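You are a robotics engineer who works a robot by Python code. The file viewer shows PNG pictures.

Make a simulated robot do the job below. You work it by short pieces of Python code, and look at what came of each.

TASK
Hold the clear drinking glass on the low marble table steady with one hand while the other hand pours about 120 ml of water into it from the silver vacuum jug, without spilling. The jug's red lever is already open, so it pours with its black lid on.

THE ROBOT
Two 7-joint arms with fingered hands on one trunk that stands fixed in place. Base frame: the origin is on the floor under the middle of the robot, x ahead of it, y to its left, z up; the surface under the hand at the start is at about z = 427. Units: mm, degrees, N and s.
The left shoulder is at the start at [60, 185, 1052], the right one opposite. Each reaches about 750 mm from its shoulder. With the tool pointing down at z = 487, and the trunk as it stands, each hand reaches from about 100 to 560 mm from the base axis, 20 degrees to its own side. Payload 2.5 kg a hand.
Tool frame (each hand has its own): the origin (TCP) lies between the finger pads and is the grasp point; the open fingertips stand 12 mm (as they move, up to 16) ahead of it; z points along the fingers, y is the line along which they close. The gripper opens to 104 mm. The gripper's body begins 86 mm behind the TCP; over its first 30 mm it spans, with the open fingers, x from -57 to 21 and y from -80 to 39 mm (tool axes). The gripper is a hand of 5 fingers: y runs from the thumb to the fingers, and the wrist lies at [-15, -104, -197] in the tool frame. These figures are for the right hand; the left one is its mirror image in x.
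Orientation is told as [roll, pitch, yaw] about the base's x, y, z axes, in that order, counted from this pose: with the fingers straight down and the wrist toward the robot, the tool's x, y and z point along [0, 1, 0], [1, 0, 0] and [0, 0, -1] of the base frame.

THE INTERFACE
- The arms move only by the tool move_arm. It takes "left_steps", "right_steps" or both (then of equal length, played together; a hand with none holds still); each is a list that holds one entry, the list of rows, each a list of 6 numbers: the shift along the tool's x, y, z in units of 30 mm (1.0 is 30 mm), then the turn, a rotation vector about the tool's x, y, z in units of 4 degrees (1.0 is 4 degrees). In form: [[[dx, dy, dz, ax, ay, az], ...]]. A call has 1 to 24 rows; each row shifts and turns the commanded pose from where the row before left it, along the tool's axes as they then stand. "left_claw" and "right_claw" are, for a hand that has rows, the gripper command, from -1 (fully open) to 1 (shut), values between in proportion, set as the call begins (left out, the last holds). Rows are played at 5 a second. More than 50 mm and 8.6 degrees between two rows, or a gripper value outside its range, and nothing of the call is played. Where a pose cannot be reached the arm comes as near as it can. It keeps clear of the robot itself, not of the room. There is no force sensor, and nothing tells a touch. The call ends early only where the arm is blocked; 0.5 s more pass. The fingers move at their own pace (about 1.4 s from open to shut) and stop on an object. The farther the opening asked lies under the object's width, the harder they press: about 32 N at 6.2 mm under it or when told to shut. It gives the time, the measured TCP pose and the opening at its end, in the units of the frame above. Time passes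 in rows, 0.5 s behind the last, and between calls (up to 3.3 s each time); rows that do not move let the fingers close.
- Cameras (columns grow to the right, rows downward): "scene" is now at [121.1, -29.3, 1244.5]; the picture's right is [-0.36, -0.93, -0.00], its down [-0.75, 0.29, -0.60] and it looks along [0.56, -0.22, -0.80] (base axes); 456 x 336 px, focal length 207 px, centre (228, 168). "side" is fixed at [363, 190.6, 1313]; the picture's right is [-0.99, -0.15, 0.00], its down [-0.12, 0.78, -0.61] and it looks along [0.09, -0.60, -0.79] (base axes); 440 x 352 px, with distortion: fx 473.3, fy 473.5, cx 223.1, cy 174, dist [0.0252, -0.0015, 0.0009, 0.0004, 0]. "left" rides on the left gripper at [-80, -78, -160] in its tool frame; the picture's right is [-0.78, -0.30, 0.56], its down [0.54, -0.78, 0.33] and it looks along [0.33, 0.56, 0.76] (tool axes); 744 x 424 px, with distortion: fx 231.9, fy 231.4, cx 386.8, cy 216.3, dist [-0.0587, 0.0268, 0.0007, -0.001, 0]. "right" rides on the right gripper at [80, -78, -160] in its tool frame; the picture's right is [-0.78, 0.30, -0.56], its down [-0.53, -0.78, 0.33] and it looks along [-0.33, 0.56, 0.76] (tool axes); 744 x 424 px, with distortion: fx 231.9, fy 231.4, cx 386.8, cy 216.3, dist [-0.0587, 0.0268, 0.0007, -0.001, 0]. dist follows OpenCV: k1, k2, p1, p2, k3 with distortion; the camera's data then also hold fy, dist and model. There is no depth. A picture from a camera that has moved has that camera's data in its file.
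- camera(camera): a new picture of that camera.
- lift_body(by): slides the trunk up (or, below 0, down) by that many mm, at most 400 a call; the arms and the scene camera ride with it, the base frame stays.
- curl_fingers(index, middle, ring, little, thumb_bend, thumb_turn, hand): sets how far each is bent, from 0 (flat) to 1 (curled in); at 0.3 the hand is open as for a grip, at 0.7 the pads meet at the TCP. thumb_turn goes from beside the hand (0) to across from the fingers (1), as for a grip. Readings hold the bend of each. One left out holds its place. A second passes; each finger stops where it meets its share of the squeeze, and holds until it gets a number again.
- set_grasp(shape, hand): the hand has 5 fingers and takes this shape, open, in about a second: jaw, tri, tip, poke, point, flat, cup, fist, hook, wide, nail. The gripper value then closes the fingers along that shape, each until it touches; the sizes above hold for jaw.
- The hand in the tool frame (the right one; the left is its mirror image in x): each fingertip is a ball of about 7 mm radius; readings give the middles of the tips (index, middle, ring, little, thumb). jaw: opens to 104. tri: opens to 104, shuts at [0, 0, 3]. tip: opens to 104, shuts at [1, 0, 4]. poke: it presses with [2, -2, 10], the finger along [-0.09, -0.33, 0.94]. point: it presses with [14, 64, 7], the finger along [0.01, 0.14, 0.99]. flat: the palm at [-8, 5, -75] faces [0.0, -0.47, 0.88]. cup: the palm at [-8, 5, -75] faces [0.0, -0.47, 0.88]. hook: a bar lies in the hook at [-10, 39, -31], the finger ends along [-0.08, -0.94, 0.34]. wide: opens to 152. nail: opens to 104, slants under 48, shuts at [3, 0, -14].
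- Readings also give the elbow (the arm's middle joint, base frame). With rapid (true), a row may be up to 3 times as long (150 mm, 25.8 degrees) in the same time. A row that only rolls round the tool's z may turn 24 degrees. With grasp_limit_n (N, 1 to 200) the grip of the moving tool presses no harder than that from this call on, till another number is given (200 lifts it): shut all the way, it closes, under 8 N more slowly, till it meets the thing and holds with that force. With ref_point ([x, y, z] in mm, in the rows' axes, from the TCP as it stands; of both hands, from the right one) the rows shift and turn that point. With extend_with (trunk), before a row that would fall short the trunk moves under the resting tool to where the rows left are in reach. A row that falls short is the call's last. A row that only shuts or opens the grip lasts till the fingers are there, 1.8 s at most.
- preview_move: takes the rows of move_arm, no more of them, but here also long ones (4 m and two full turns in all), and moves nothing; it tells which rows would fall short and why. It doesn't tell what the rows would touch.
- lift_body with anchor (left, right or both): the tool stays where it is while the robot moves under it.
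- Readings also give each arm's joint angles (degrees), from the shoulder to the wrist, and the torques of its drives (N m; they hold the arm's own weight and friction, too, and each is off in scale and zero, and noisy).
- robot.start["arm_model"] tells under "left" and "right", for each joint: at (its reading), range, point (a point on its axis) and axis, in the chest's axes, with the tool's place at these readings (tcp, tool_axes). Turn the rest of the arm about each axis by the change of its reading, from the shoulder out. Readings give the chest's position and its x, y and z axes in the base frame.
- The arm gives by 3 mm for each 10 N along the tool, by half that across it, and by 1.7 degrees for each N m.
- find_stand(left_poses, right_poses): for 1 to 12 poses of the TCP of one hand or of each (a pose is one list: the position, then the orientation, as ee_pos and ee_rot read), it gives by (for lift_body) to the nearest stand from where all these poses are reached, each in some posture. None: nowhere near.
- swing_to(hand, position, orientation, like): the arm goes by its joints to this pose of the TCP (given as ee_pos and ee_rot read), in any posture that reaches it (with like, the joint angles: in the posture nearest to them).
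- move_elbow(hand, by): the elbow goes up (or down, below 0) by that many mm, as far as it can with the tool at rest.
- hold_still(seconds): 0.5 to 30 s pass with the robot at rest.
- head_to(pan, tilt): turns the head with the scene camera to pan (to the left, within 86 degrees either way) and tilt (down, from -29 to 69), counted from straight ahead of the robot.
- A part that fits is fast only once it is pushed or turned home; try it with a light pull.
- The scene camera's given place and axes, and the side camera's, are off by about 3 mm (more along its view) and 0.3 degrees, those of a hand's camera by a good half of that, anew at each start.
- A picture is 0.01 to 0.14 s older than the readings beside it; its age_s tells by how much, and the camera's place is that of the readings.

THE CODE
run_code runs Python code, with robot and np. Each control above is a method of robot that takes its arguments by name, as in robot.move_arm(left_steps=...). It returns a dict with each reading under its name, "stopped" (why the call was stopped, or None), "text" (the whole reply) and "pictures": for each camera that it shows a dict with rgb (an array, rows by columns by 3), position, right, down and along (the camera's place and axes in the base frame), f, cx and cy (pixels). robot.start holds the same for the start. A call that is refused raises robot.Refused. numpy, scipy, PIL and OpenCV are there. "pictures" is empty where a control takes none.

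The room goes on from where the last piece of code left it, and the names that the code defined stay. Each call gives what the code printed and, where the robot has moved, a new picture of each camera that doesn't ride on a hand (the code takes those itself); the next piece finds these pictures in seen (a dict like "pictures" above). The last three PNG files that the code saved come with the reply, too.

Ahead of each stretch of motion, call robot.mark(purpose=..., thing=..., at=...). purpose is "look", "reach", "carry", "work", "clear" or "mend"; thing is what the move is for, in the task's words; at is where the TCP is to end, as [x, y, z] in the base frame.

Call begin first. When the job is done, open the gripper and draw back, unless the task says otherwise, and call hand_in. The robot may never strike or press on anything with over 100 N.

Request:
begin()

```text
The code runs in /workdir/runs/start0.
t: 0.0
left_ee_pos: [321.9, -17.8, 770.5]
left_ee_rot: [-0.1, 0.1, 0.0]
left_gripper_width: 103.4
left_shape: jaw
left_bend: [0.3, 0.3, 0.3, 0.3, 0.3, 0.97]
left_fingertips: [[-5.9, 58.2, 2.3], [10.9, 59.5, 4.7], [27.7, 60.1, 0.2], [43.0, 57.1, -19.1], [0.0, -59.0, 1.7]]
left_joint angles: [7.0, -5.6, -50.1, 130.5, -28.0, -111.3, 33.8]
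left_joint torques: [4.23, -3.3, 0.24, 3.22, -0.34, 0.71, 0.01]
left_elbow: [104.8, 144.4, 790.2]
right_ee_pos: [316.1, -347.9, 838.7]
right_ee_rot: [0.1, 0.1, 0.2]
right_gripper_width: 103.7
right_shape: jaw
right_bend: [0.3, 0.3, 0.3, 0.3, 0.3, 0.97]
right_fingertips: [[5.8, 58.1, 3.2], [-11.2, 59.8, 4.2], [-27.7, 59.4, -0.3], [-43.3, 57.0, -19.0], [-0.1, -58.6, 2.7]]
right_joint angles: [6.1, 136.3, -44.9, 136.3, 23.0, -8.5, 98.1]
right_joint torques: [2.95, 6.41, 2.71, -1.31, -0.16, -0.05, -0.07]
right_elbow: [54.3, -378.3, 1238.7]
trunk travel left (down, up): [-607.0, 243.0]
chest position: [1.6, -1.6, 1051.5]
chest axes: [[1.0, 0.0002, -0.0018], [-0.0002, 1.0, 0.0019], [0.0018, -0.0019, 1.0]]
head pan, tilt: [-21.4, 53.2]
at 0 s; pictures: scene, side
```

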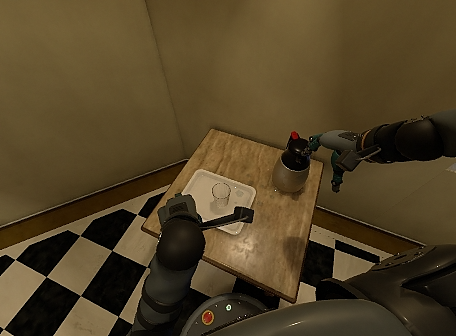

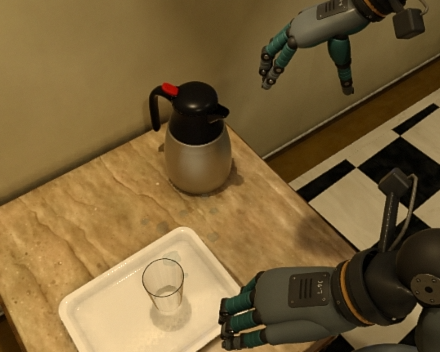

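```python
from PIL import Image
import cv2, json
print(robot.start.keys())
print(json.dumps(robot.start['arm_model'], default=lambda o: np.array(o).tolist()))
P={}
for c in ['scene','side','left','right']:
    r=robot.camera(camera=c)
    p=r['pictures'][c]; P[c]=p
    print(c,{k:v for k,v in p.items() if k!='rgb'})
def save(p,name,s=3,crop=None):
    a=p['rgb'] if isinstance(p,dict) else p
    im=Image.fromarray(np.asarray(a).astype(np.uint8))
    if crop: im=im.crop(crop)
    im=im.resize((im.width*s,im.height*s),Image.BICUBIC)
    im.save(name)
save(P['left'],'left0.png',2);save(P['right'],'right0.png',2);save(P['side'],'side0.png',3)
save(P['scene'],'/tmp/scene0.png',3)
```

```text
dict_keys(['stopped', 'text', 't', 'left_ee_pos', 'left_ee_rot', 'left_gripper_width', 'left_shape', 'left_bend', 'left_fingertips', 'left_joint angles', 'left_joint torques', 'left_elbow', 'right_ee_pos', 'right_ee_rot', 'right_gripper_width', 'right_shape', 'right_bend', 'right_fingertips', 'right_joint angles', 'right_joint torques', 'right_elbow', 'trunk travel left (down, up)', 'chest position', 'chest axes', 'head pan, tilt', 'pictures', 'arm_model'])
{"left": {"at": [6.96, -5.6, -50.11, 130.49, -28.03, -111.31, 33.77], "range": [[-66.0, 170.0], [-23.0, 147.0], [-147.0, 147.0], [2.0, 144.0], [-164.0, 164.0], [-115.0, 115.0], [-172.0, 172.0]], "point": [[58.1, 126.8, -0.2], [58.1, 187.0, -0.3], [68.0, 179.0, -80.3], [103.7, 144.9, -263.8], [146.1, 91.4, -214.9], [215.0, 1.9, -83.3], [248.2, 1.7, -127.2]], "axis": [[0.0, -1.0, 0.0019], [0.9924, 0.0002, 0.123], [-0.1224, 0.0996, 0.9875], [-0.7692, -0.6383, -0.031], [-0.3975, 0.5159, -0.7589], [-0.4439, -0.8319, -0.333], [-0.6038, 0.0031, 0.7972]], "slides": [false, false, false, false, false, false, false], "tcp": [319.9, -13.8, -280.3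], "tool_axes": [[0.0009, 1.0, -0.0031], [1.0, -0.0009, 0.0024], [0.0024, -0.0031, -1.0]]}, "right": {"at": [6.15, 136.32, -44.86, 136.29, 22.99, -8.5, 98.09], "range": [[-66.0, 170.0], [-23.0, 147.0], [-147.0, 147.0], [2.0, 144.0], [-164.0, 164.0], [-115.0, 115.0], [-172.0, 172.0]], "point": [[58.1, -122.8, 0.3], [58.1, -183.0, 0.4], [51.7, -238.8, 58.8], [52.0, -379.3, 186.8], [109.2, -384.3, 125.5], [209.9, -359.2, -13.5], [243.1, -359.2, -57.3]], "axis": [[0.0, -1.0, 0.0019], [-0.9941, -0.0002, -0.1089], [-0.0787, -0.6892, 0.7202], [0.6479, 0.5137, 0.5624], [0.5805, 0.1451, -0.8012], [0.7891, 0.1427, 0.5975], [0.6038, -0.0012, -0.7971]], "slides": [false, false, false, false, false, false, false], "tcp": [314.8, -344.5, -210.5], "tool_axes": [[-0.0009, 1.0, -0.0021], [1.0, 0.0009, 0.0025], [0.0025, -0.0021, -1.0]]}}
scene {'position': array([ 121.1,  -29.3, 1244.5]), 'right': array([-0.3641, -0.9313, -0.0011]), 'down': array([-0.7471,  0.2928, -0.5968]), 'along': array([ 0.5561, -0.2165, -0.8024]), 'f': 206.7, 'cx': 228.0, 'cy': 168.0, 'age_s': 0.016}
side {'position': array([ 363. ,  190.6, 1313. ]), 'right': array([-0.9888, -0.1494,  0.    ]), 'down': array([-0.1186,  0.7849, -0.6082]), 'along': array([ 0.0909, -0.6014, -0.7938]), 'f': 473.3, 'cx': 223.1, 'cy': 174.0, 'fy': 473.5, 'dist': array([ 0.0252, -0.0015,  0.0009,  0.0004,  0.    ]), 'model': 'radial', 'age_s': 0.038}
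left {'position': array([246.5, -97.8, 931.2]), 'right': array([-0.2959, -0.7753, -0.558 ]), 'down': array([-0.7768,  0.5352, -0.3317]), 'along': array([ 0.5558,  0.3353, -0.7607]), 'f': 231.9, 'cx': 386.8, 'cy': 216.3, 'fy': 231.4, 'dist': array([-0.0587,  0.0268,  0.0007, -0.001 ,  0.    ]), 'model': 'radial', 'age_s': 0.027}
right {'position': array([ 241.1, -267.6, 1000.2]), 'right': array([ 0.2971, -0.7769,  0.5552]), 'down': array([-0.7773, -0.5344, -0.3317]), 'along': array([ 0.5545, -0.333 , -0.7627]), 'f': 231.9, 'cx': 386.8, 'cy': 216.3, 'fy': 231.4, 'dist': array([-0.0587,  0.0268,  0.0007, -0.001 ,  0.    ]), 'model': 'radial', 'age_s': 0.025}
at 0 s; pictures: right0.png, side0.png, scene0.png
```

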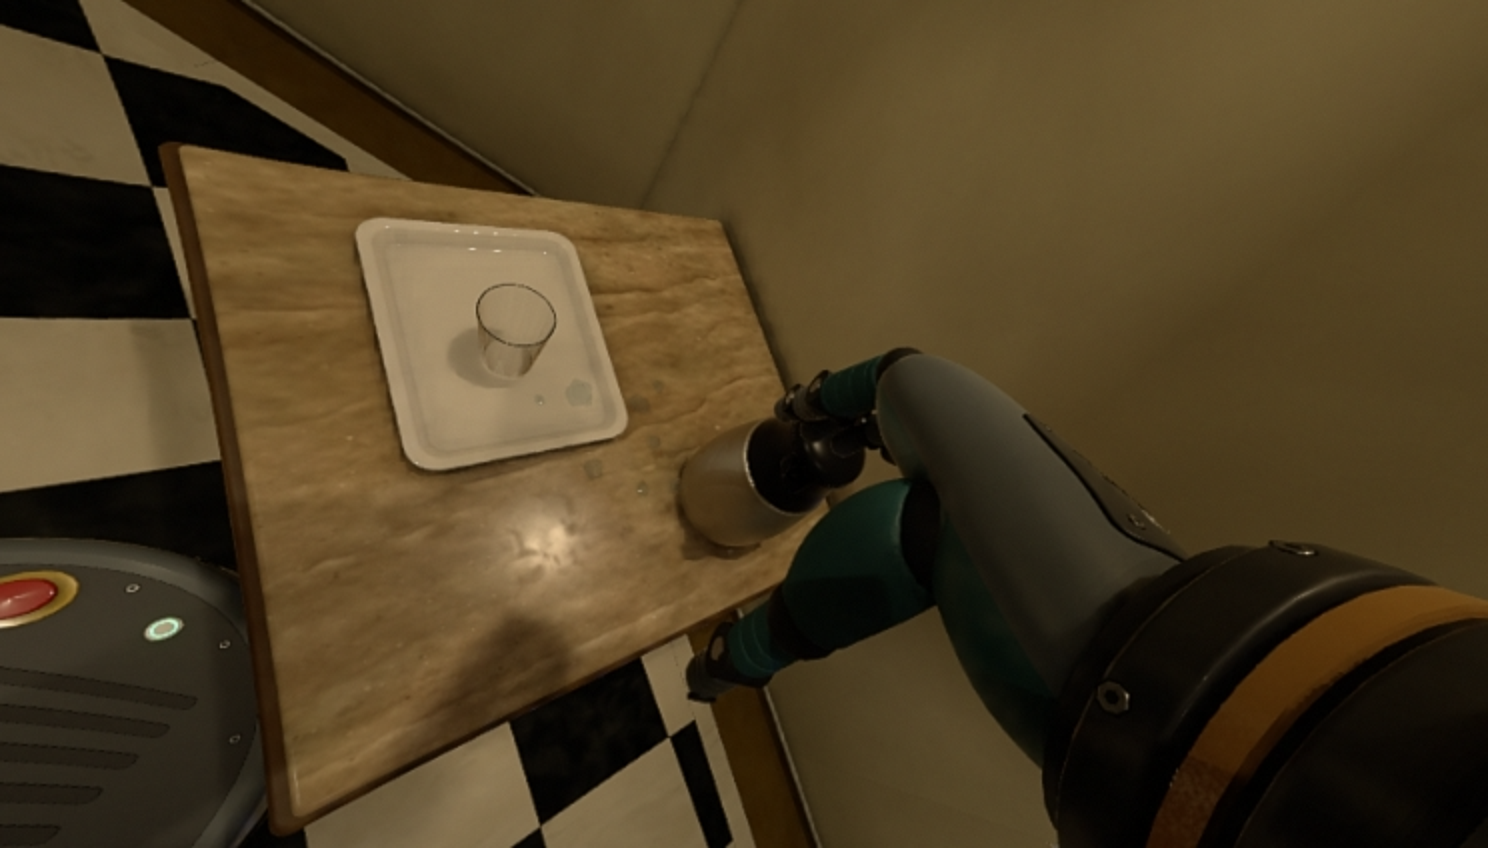

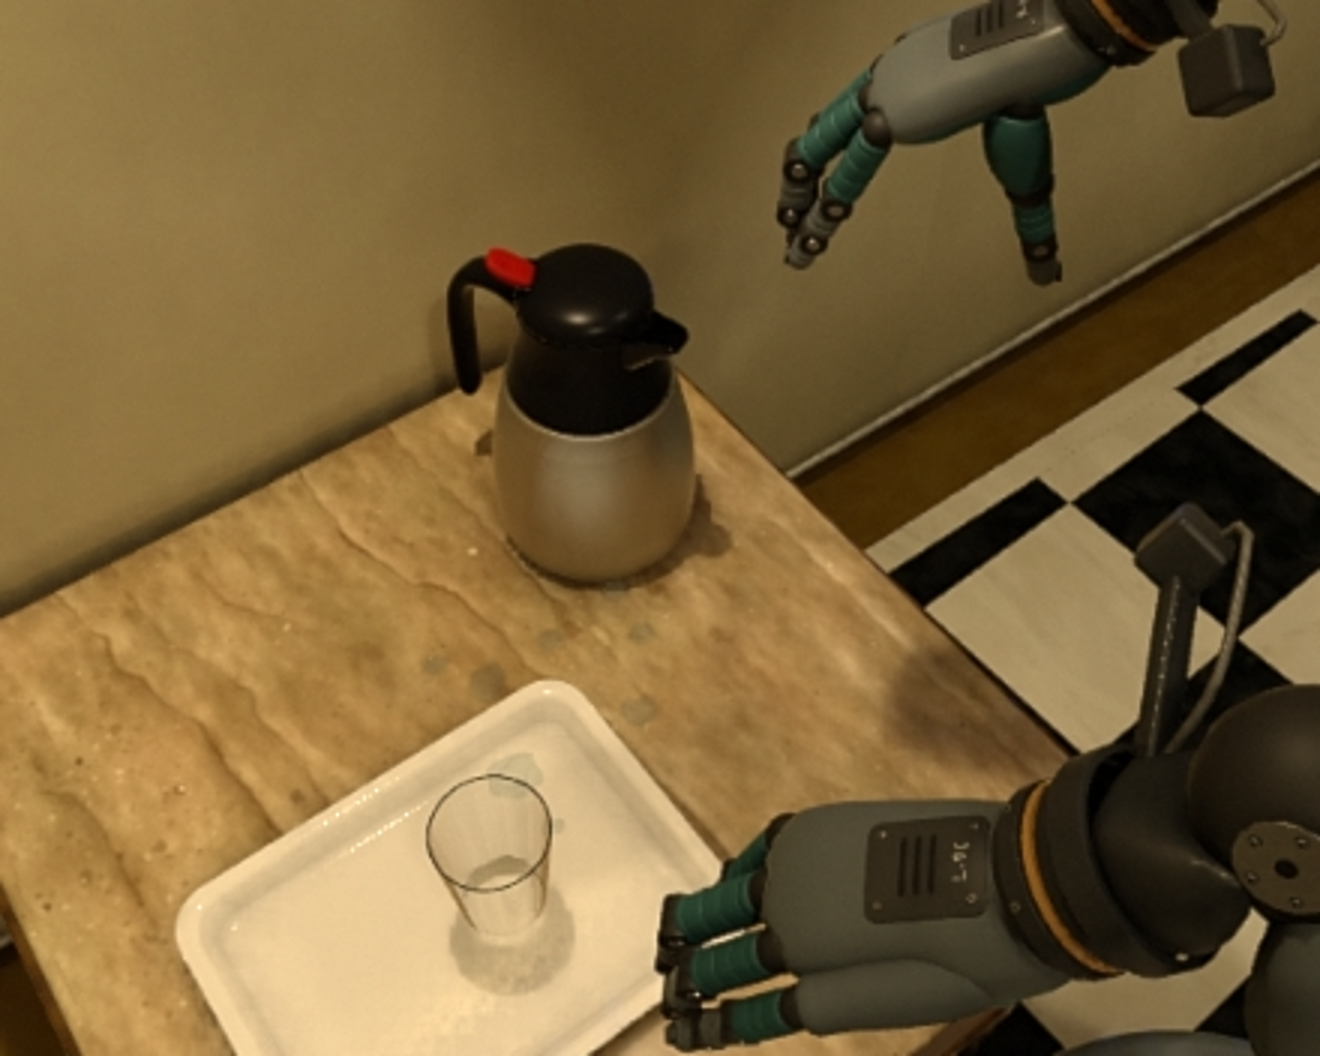

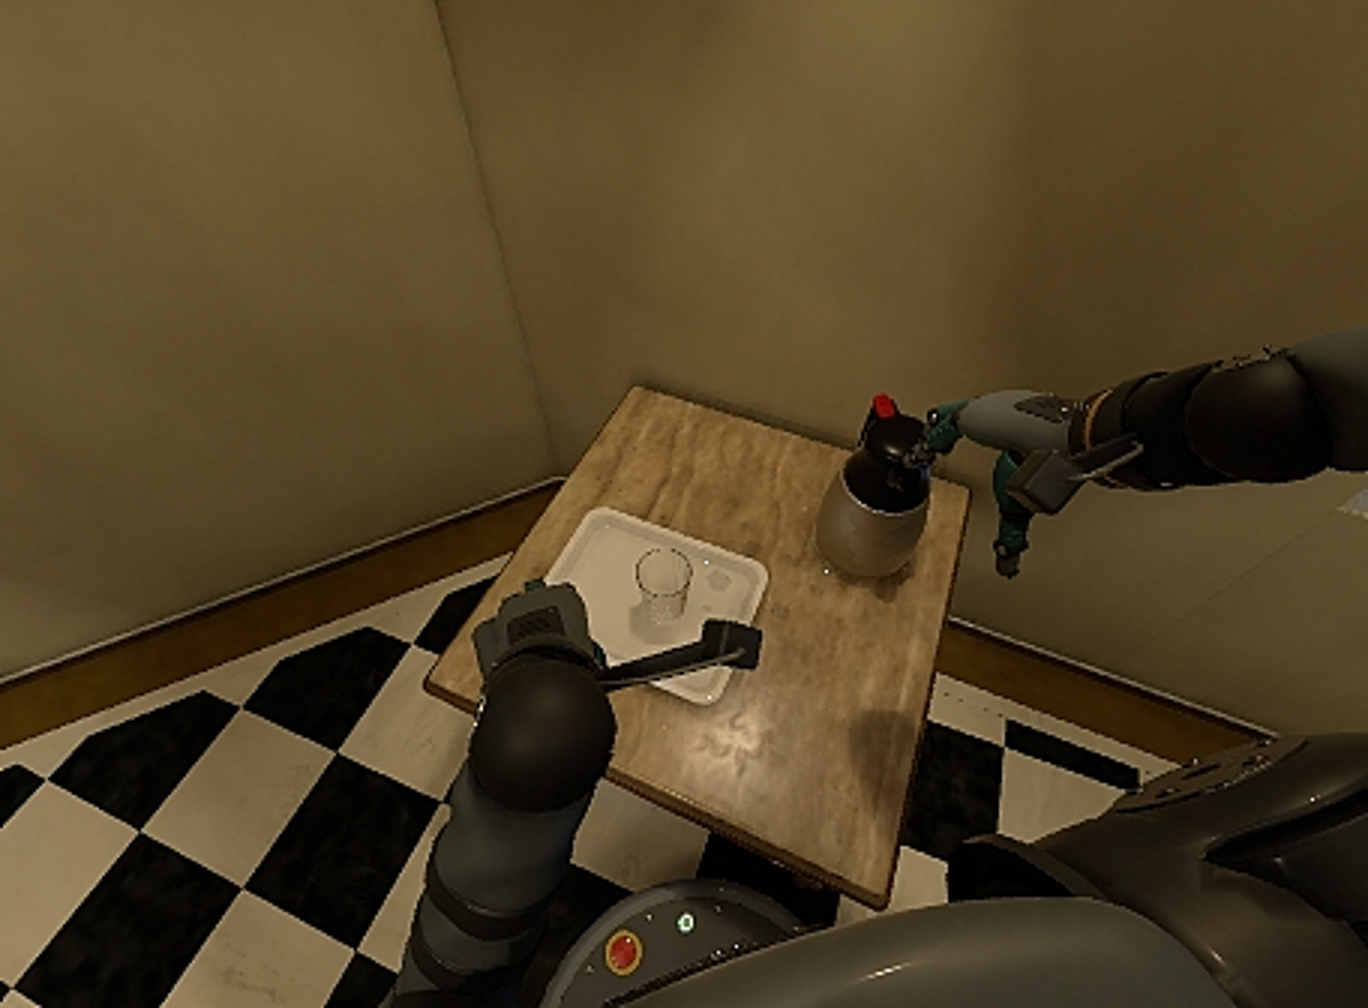

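View /workdir/runs/start0/left0.png

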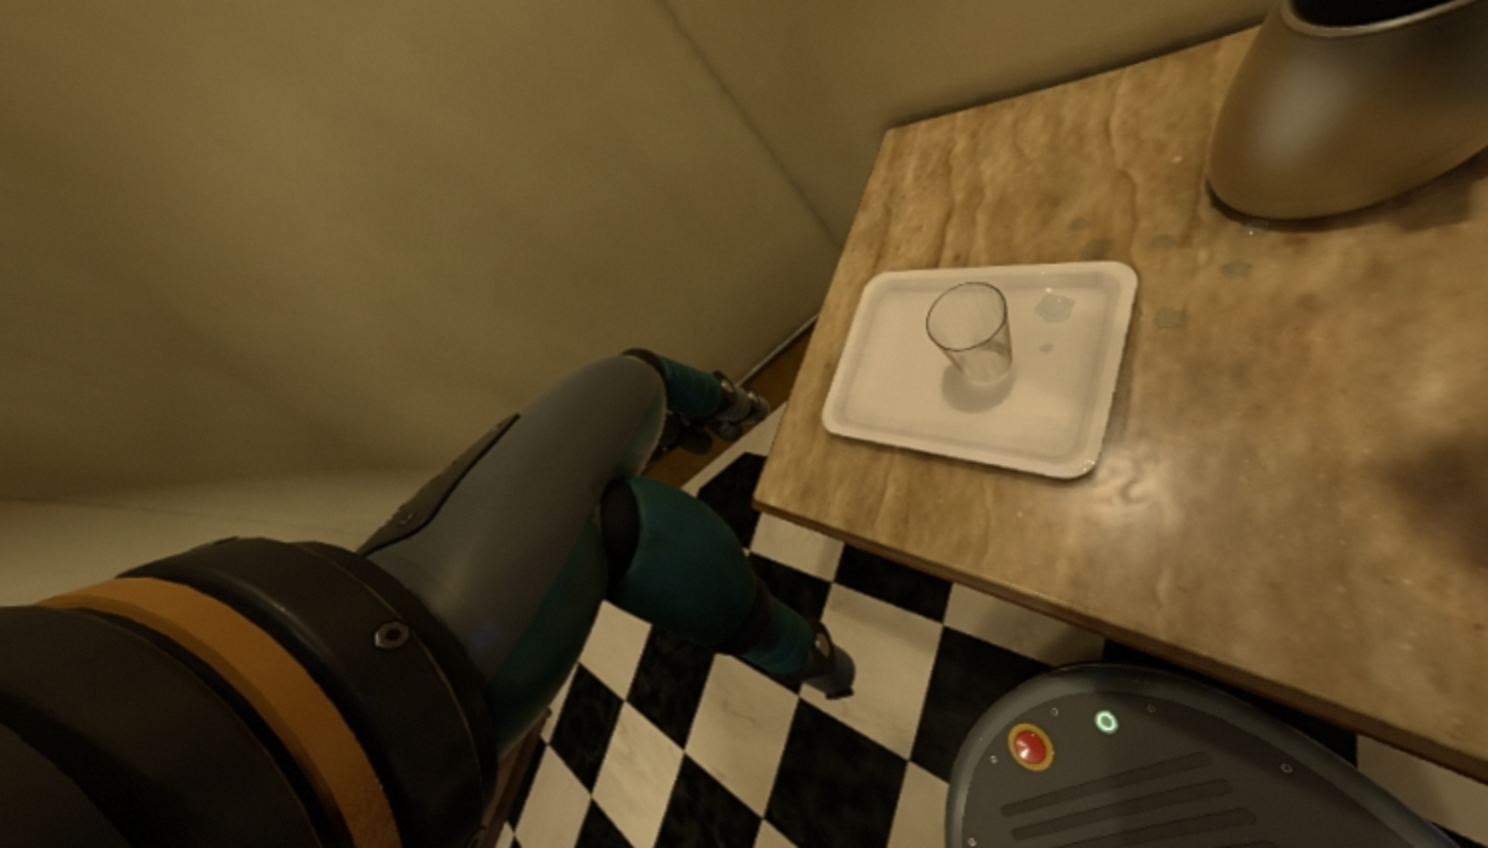

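```python
def proj(p,X):
    X=np.atleast_2d(np.array(X,float))-p['position']
    x=X@p['right'];y=X@p['down'];z=X@p['along']
    x=x/z;y=y/z
    if 'dist' in p:
        k1,k2,p1,p2,k3=p['dist'];r2=x*x+y*y
        f=1+k1*r2+k2*r2**2+k3*r2**3
        x,y=x*f+2*p1*x*y+p2*(r2+2*x*x), y*f+p1*(r2+2*y*y)+2*p2*x*y
    return np.stack([p['cx']+p['f']*x,p['cy']+p.get('fy',p['f'])*y],1)
def ray(p,uv):
    x=(uv[0]-p['cx'])/p['f'];y=(uv[1]-p['cy'])/p.get('fy',p['f'])
    if 'dist' in p:
        k1,k2,p1,p2,k3=p['dist'];x0,y0=x,y
        for _ in range(50):
            r2=x*x+y*y;f=1+k1*r2+k2*r2**2+k3*r2**3
            x,y=(x0-2*p1*x*y-p2*(r2+2*x*x))/f,(y0-p1*(r2+2*y*y)-2*p2*x*y)/f
    d=p['right']*x+p['down']*y+p['along']
    return d/np.linalg.norm(d)
def onz(p,uv,z):
    d=ray(p,uv);return p['position']+d*(z-p['position'][2])/d[2]
def tri(obs):
    A=np.zeros((3,3));b=np.zeros(3)
    for p,uv in obs:
        d=ray(p,uv);M=np.eye(3)-np.outer(d,d);A+=M;b+=M@p['position']
    X=np.linalg.solve(A,b)
    return X.round(1),[ (proj(p,X)[0]-uv).round(1) for p,uv in obs]
from PIL import ImageDraw
def zoom(p,box,s,name,gain=1.0,gamma=1.0,pts=None,grid=10,curves=None):
    a=np.asarray(p['rgb']).astype(float)/255
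    a=np.clip((a**gamma)*gain,0,1)*255
    im=Image.fromarray(a.astype(np.uint8)).crop(box)
    im=im.resize((im.width*s,im.height*s),Image.BICUBIC)
    d=ImageDraw.Draw(im)
    if grid:
        for u in range((box[0]//grid+1)*grid,box[2],grid):
            X=(u-box[0]+.5)*s;d.line([X,0,X,8],fill=(0,255,255));d.text((X-8,9),str(u),fill=(0,255,255))
        for v in range((box[1]//grid+1)*grid,box[3],grid):
            Y=(v-box[1]+.5)*s;d.line([0,Y,8,Y],fill=(0,255,255));d.text((10,Y-5),str(v),fill=(0,255,255))
    if pts is not None:
        for u,v in proj(p,pts):
            X=(u-box[0]+.5)*s;Y=(v-box[1]+.5)*s;d.ellipse([X-1.5,Y-1.5,X+1.5,Y+1.5],fill=(0,255,0))
    if name: im.save(name)
    return im
zoom(P['side'],(135,70,255,205),8,'a.png',1.2,0.6)
zoom(P['scene'],(260,120,330,200),12,'b.png',1.2,0.6)
zoom(P['right'],(330,170,460,290),8,'c.png',1.3,0.55)
# table corners
print(tri([(P['scene'],(637/3-.5,388/3-.5)),(P['left'],(887/2-.5,129/2-.5)),(P['right'],(720/2-.5,221/2-.5))]))
print(tri([(P['scene'],(424/3-.5,682/3-.5)),(P['left'],(755/2-.5,498/2-.5)),(P['right'],(178/2-.5,144/2-.5))]))
print(tri([(P['scene'],(886/3-.5,898/3-.5)),(P['right'],(298/2-.5,815/2-.5))]))
print(onz(P['scene'],(970/3-.5,488/3-.5),427))
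print('glass rim',tri([(P['scene'],(664/3-.5,572/3-.5)),(P['left'],(967/2-.5,316/2-.5)),(P['right'],(516/2-.5,315/2-.5)),(P['side'],(489/3-.5,832/3-.5))]))
print('lever',tri([(P['scene'],(883/3-.5,406/3-.5)),(P['side'],(511/3-.5,268/3-.5))]))
```

```text
(array([ 966.1, -258.8,  445.4]), [array([-0.4, -0.3]), array([ 1.5, -0.3]), array([-0.5, -0.4])])
(array([542.1, 189.4, 423.7]), [array([ 0.1, -0.3]), array([0.1, 0.8]), array([ 0.6, -0.2])])
(array([  98. , -257.5,  431.6]), [array([-0.3, -0.1]), array([-0.1,  0.6])])
[ 547.63910481 -707.41851564  427.        ]
glass rim (array([ 520.4, -153.5,  536.4]), [array([-0.1,  0.1]), array([-0.1,  0.1]), array([ 1.9, -0.6]), array([1.6, 1.1])])
lever (array([ 568.3, -476.9,  681.6]), [array([ 0.2, -0.3]), array([0.2, 0.7])])
at 0 s; pictures: a.png, b.png, c.png
```

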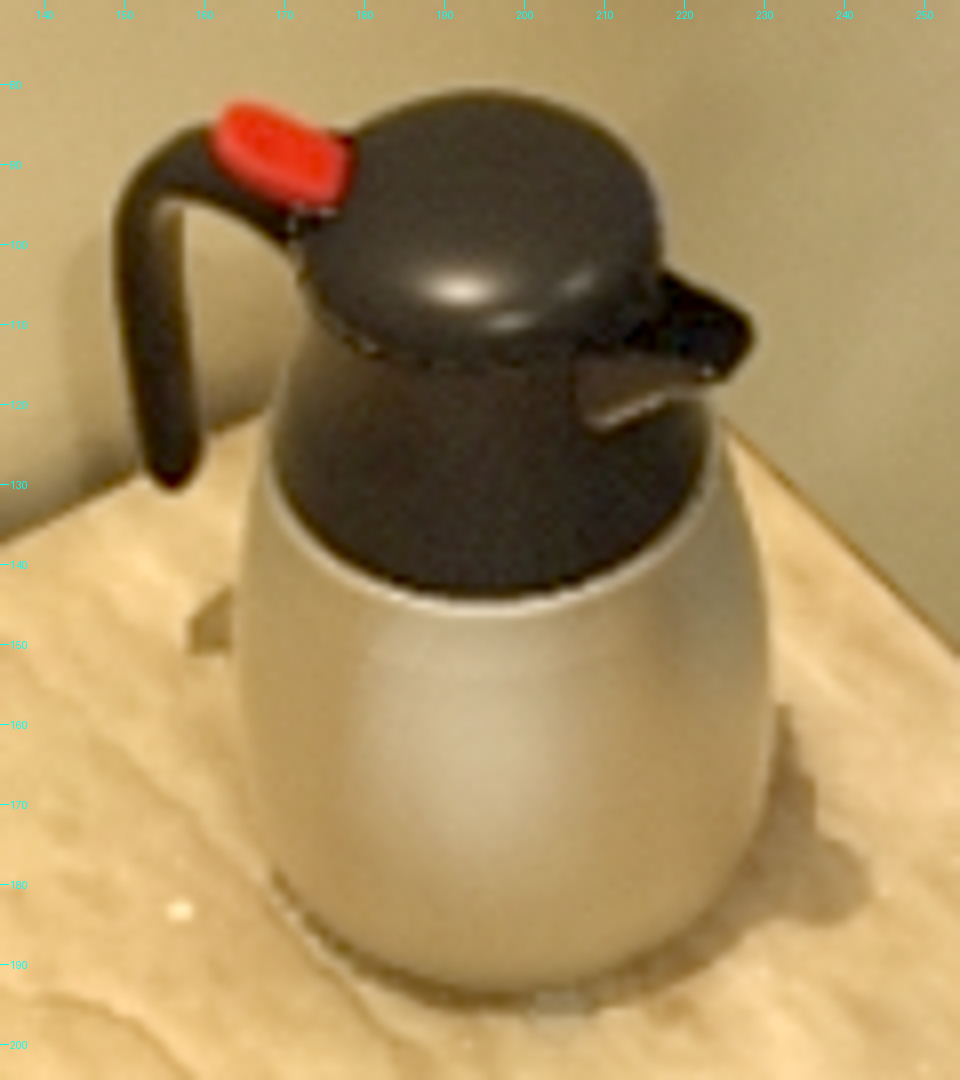

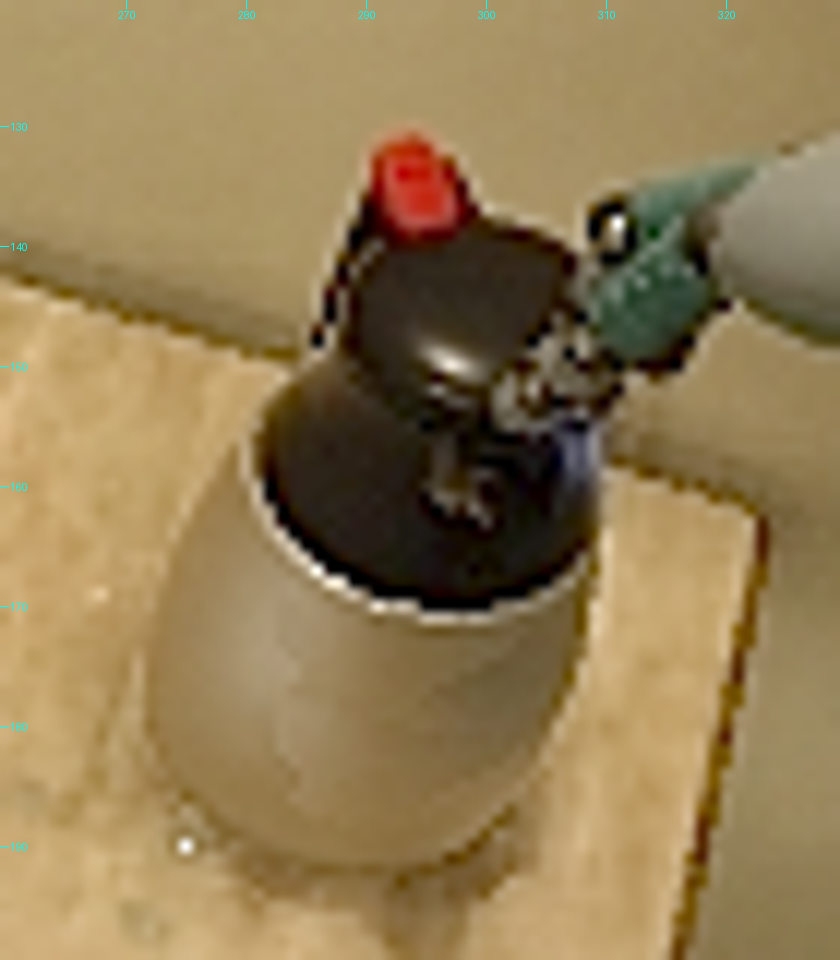

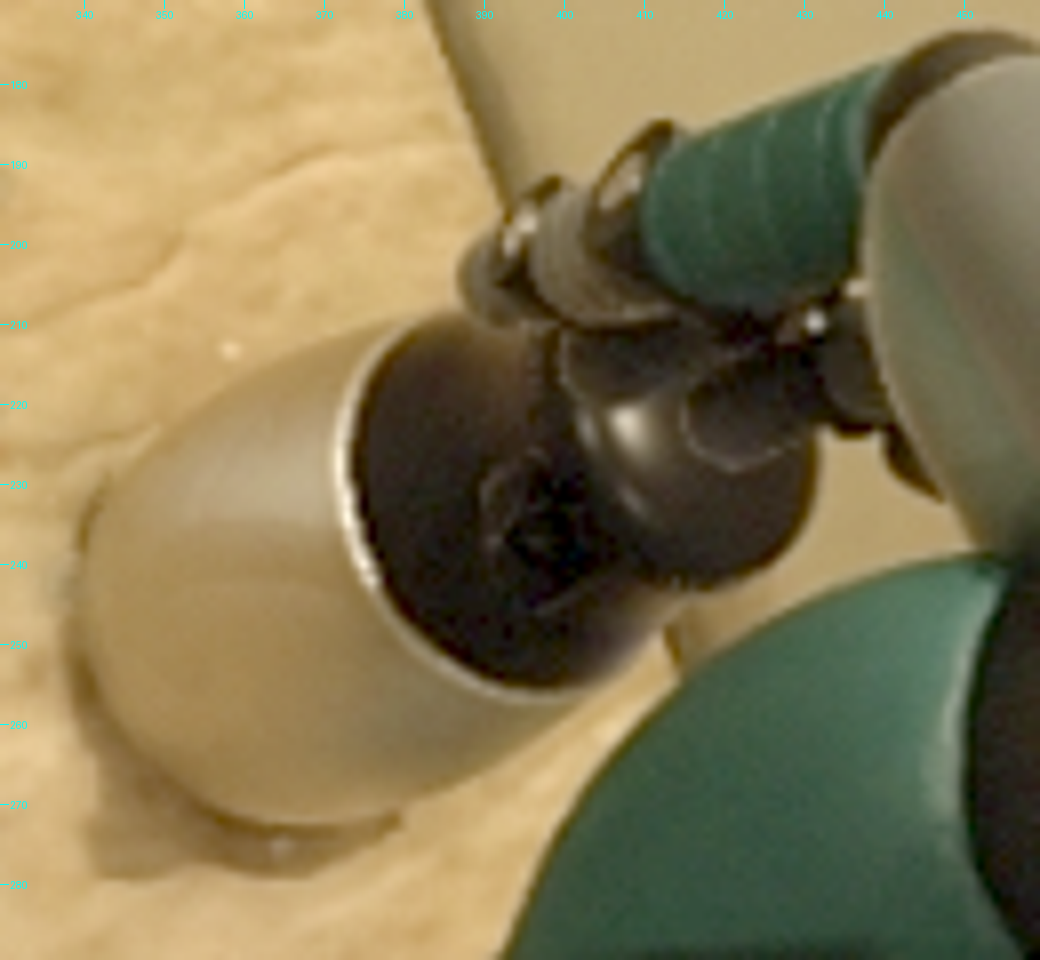

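```python
from scipy.optimize import least_squares
def Z(box,s,pts): return [((x/s)+box[0]-.5,(y/s)+box[1]-.5) for x,y in pts]
ba=(135,70);bb=(260,120);bc=(330,170)
ring={'side':Z(ba,8,[(268,470),(290,520),(340,567),(410,598),(490,608),(570,595),(640,560),(690,510),(713,460)]),
'scene':Z(bb,12,[(248,460),(270,520),(330,578),(400,610),(470,615),(540,597),(590,565)]),
'right':Z(bc,8,[(400,335),(360,385),(343,450),(348,520),(372,580),(415,640),(480,685),(550,697)]),
'left':[(1290/2-.5,15/2-.5),(1310/2-.5,32/2-.5),(1360/2-.5,33/2-.5),(1420/2-.5,18/2-.5),(1460/2-.5,2/2-.5)]}
def fitcircle(obs,x0,PP=P):
    def res(q):
        r=[]
        for c,pts in obs.items():
            th=np.linspace(0,2*np.pi,1440)
            C=proj(PP[c],np.stack([q[0]+q[3]*np.cos(th),q[1]+q[3]*np.sin(th),q[2]+0*th],1))
            for uv in pts:
                X=onz(PP[c],uv,q[2]); sgn=np.sign(np.hypot(X[0]-q[0],X[1]-q[1])-q[3])
                r.append(sgn*np.min(np.linalg.norm(C-uv,axis=1)))
        return r
    s=least_squares(res,x0,diff_step=1e-3);return s.x.round(1),s.fun.round(1)
print(fitcircle(ring,[510,-460,590,60]))
print('spout tip',tri([(P['side'],Z(ba,8,[(738,352)])[0]),(P['scene'],Z(bb,12,[(480,510)])[0])]))
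print('spout tip',tri([(P['side'],Z(ba,8,[(738,352)])[0]),(P['right'],Z(bc,8,[(512,565)])[0])]))
print('handle end',tri([(P['side'],Z(ba,8,[(171,470)])[0]),(P['scene'],Z(bb,12,[(325,350)])[0])]))
# wall: baseboard top line in side & scene
def plane_line(p,a,b):
    n=np.cross(ray(p,a),ray(p,b));n/=np.linalg.norm(n);return n,n@p['position']
def inter(L):
    N=np.array([l[0] for l in L]);d=np.array([l[1] for l in L])
    u,s,vt=np.linalg.svd(N);dirn=vt[-1]
    X=np.linalg.lstsq(np.vstack([N,dirn]),np.r_[d,dirn@np.array([500,-600,100])],rcond=None)[0]
    return X.round(1),dirn.round(3),s.round(3)
L=[plane_line(P['side'],(790/3,473/3),(1319/3,165/3)),plane_line(P['scene'],(950/3,618/3),(1265/3,735/3)),plane_line(P['right'],(745/2,612/2),(818/2,845/2))]
print(inter(L))
for c,a,b in [('side',(790/3,480/3),(1319/3,172/3)),('scene',(950/3,622/3),(1265/3,740/3))]:
    print(c,onz(P[c],a,100),onz(P[c],b,100))
print('floor', onz(P['scene'],(935/3,672/3),0),onz(P['scene'],(1180/3,770/3),0),onz(P['side'],(870/3,548/3),0),onz(P['side'],(1319/3,265/3),0))
zoom(P['side'],(130,245,200,335),10,'a.png',1.0,1.3)
zoom(P['left'],(450,130,525,215),11,'b.png',1.3,1.3)
zoom(P['right'],(215,130,295,205),11,'c.png',1.5,1.3)
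```

```text
(array([ 523.1, -483.7,  579.6,   59.3]), array([-0.1, -0.9, -1.4, -1.5, -1.5, -1.5, -1.5, -1.1, -0.2,  0.4,  0.2,
        0.1,  0.2, -0. , -0.1,  0.4,  0. ,  0.3,  0.5,  0.8,  0.7,  0.9,
        0.8,  0.5,  0.5,  1.4,  0.8, -0.1, -1.2]))
spout tip (array([ 448.3, -425.9,  680.4]), [array([0.5, 1.7]), array([ 0.5, -0.9])])
spout tip (array([ 451.6, -446.7,  662. ]), [array([0.3, 0.7]), array([ 0.7, -0.3])])
handle end (array([ 625.9, -519. ,  520.8]), [array([-0.3, -0.9]), array([-0.2,  0.4])])
(array([ 607.2, -814.2, -160.6]), array([ 0.777,  0.604, -0.177]), array([1.731, 0.044, 0.01 ]))
side [ 379.22053048 -805.83406673  100.        ] [ -256.77049859 -1430.3633067    100.        ]
scene [ 442.9897162  -729.00435645  100.        ] [   44.05387196 -1115.02873831   100.        ]
floor [ 387.29996139 -692.67396729    0.        ] [   55.76507358 -1011.26170576     0.        ] [ 279.91754405 -801.4488034     0.        ] [ -284.40363373 -1364.89970047     0.        ]
at 0 s; pictures: a.png, b.png, c.png
```

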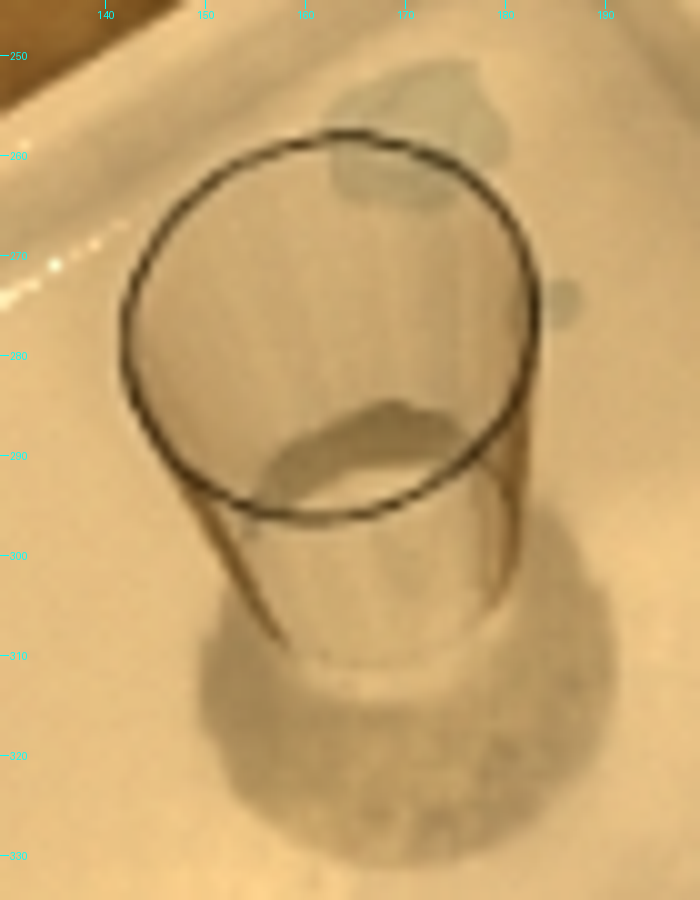

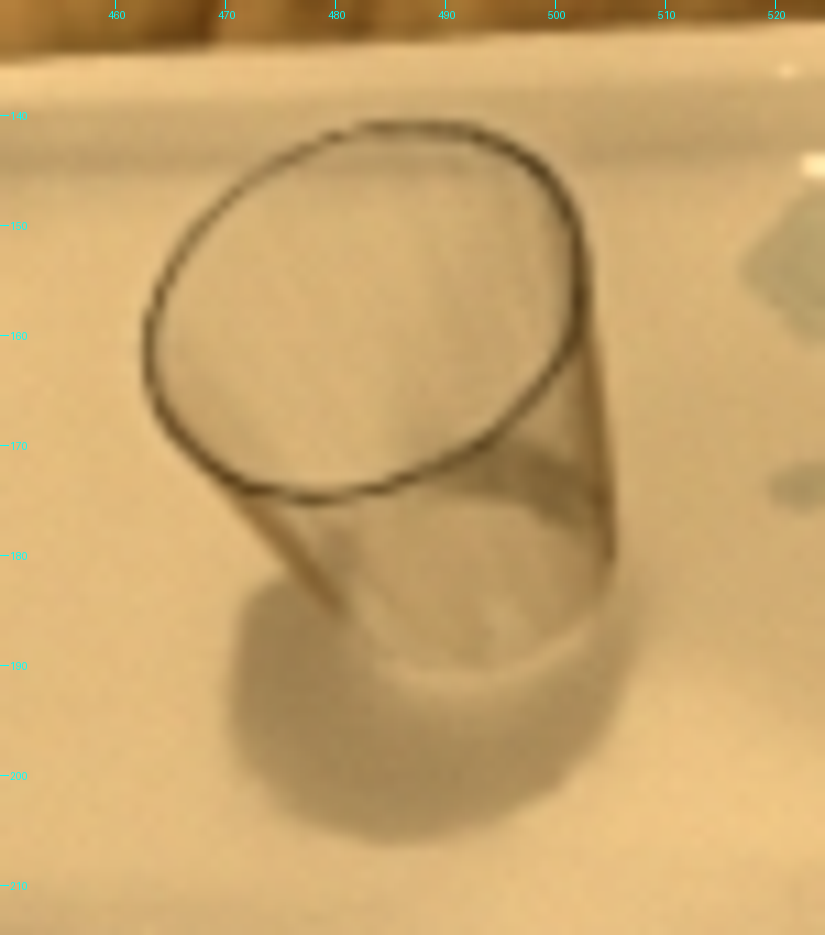

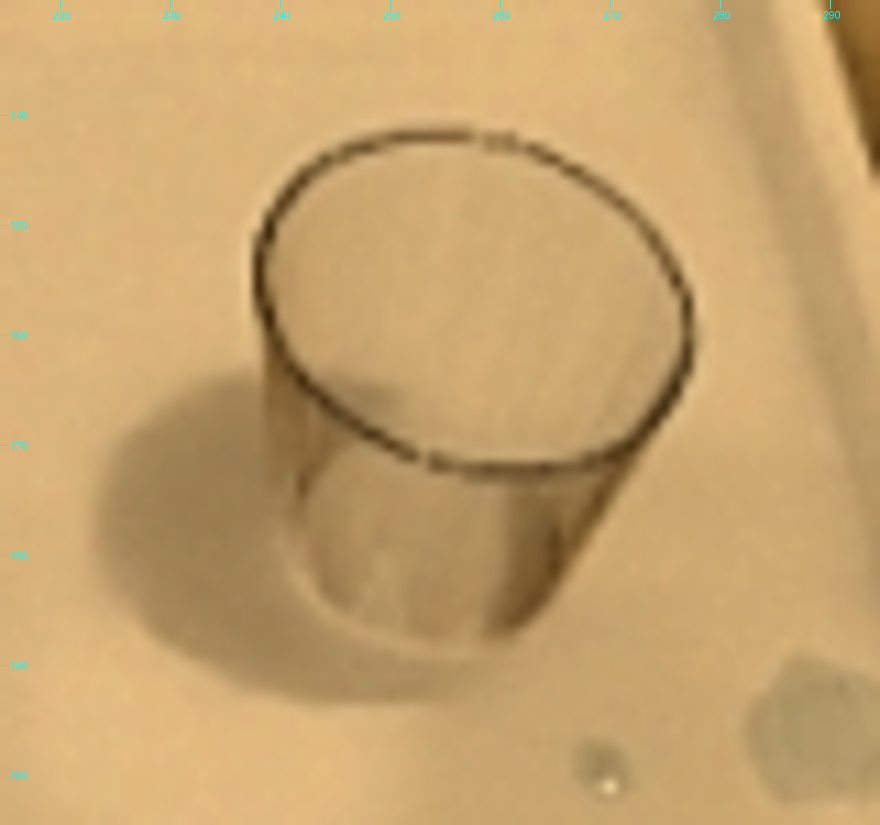

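```python
rim={'side':Z((130,245),10,[(340,133),(230,167),(150,255),(124,345),(150,435),(230,502),(320,518),(430,487),(510,410),(537,320),(505,215),(440,160)]),
'left':Z((450,130),11,[(410,127),(290,158),(190,240),(148,350),(185,445),(310,498),(440,468),(540,390),(581,290),(560,190),(490,138)]),
'right':Z((215,130),11,[(440,135),(320,165),(259,265),(290,365),(400,450),(520,470),(630,445),(691,335),(640,222),(540,153)])}
print(fitcircle(rim,[520,-153,536,37]))
for cs in [('left','right'),('side','right'),('side','left')]:
    print(cs,fitcircle({c:rim[c] for c in cs},[520,-153,536,37])[0])
base={'side':Z((130,245),10,[(290,660),(370,690),(450,675),(505,620)]),
'left':Z((450,130),11,[(345,620),(400,675),(470,690),(560,655),(612,580)]),
'right':Z((215,130),11,[(275,520),(310,600),(400,650),(490,650),(550,600)])}
print(fitcircle(base,[520,-153,432,29]))
# droplets on tray
print(tri([(P['side'],Z((130,245),10,[(560,305)])[0]),(P['left'],Z((450,130),11,[(803,487)])[0]),(P['right'],Z((215,130),11,[(602,768)])[0])]))
# spec on table
print(tri([(P['side'],Z(ba,8,[(180,911)])[0]),(P['scene'],Z(bb,12,[(97,593)])[0]),(P['right'],Z(bc,8,[(231,350)])[0]),(P['left'],(1178/2-.5,159/2-.5))]))
def circ(c,r,z,n=60):
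    th=np.linspace(0,2*np.pi,n,endpoint=False);return np.stack([c[0]+r*np.cos(th),c[1]+r*np.sin(th),z+0*th],1)
J=np.array([523,-483.7])
prof=[(427,64),(445,72),(480,77),(520,74),(550,68),(580,59),(610,50),(640,42),(660,43),(680,33)]
pts=np.vstack([circ(J,r,z) for z,r in prof])
zoom(P['side'],(135,70,255,205),8,'a.png',1.2,0.6,pts)
zoom(P['left'],(580,0,744,130),6,'b.png',1.2,0.6,pts)
zoom(P['right'],(330,170,460,290),8,'c.png',1.3,0.55,pts)
```

```text
(array([ 521.7, -153.7,  536.3,   36.4]), array([ 1.4,  1.4,  0.9,  0.8,  0.2, -0.6, -1.2, -1.4, -1.2, -0.9, -0.2,
        0.4, -0.3, -0. ,  0.3,  0.6,  0.6,  0.5,  0.1, -0.2, -0.9, -0.7,
       -0.4, -0.9,  0.1,  1.4,  1.7,  1.4,  0.5,  0.3, -1.2, -1.5, -1.1]))
('left', 'right') [ 519.9 -152.6  536.7   36.3]
('side', 'right') [ 521.7 -154.4  535.9   36.5]
('side', 'left') [ 522.6 -153.8  537.    36.3]
(array([ 520. , -153. ,  440.9,   27.7]), array([ 0.2, -0.4, -0.5, -1.2,  0. ,  0. ,  0.2, -0.2, -1. ,  0.9,  1. ,
        0.9,  0.9, -0.2]))
(array([ 498.3, -209.3,  434.6]), [array([0.7, 1. ]), array([ 0.9, -0.1]), array([ 0.7, -0.9])])
(array([ 611. , -428.8,  426.5]), [array([0.3, 0.8]), array([0. , 0.1]), array([ 0.7, -0.6]), array([ 0.7, -0.1])])
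at 0 s; pictures: a.png, b.png, c.png
```

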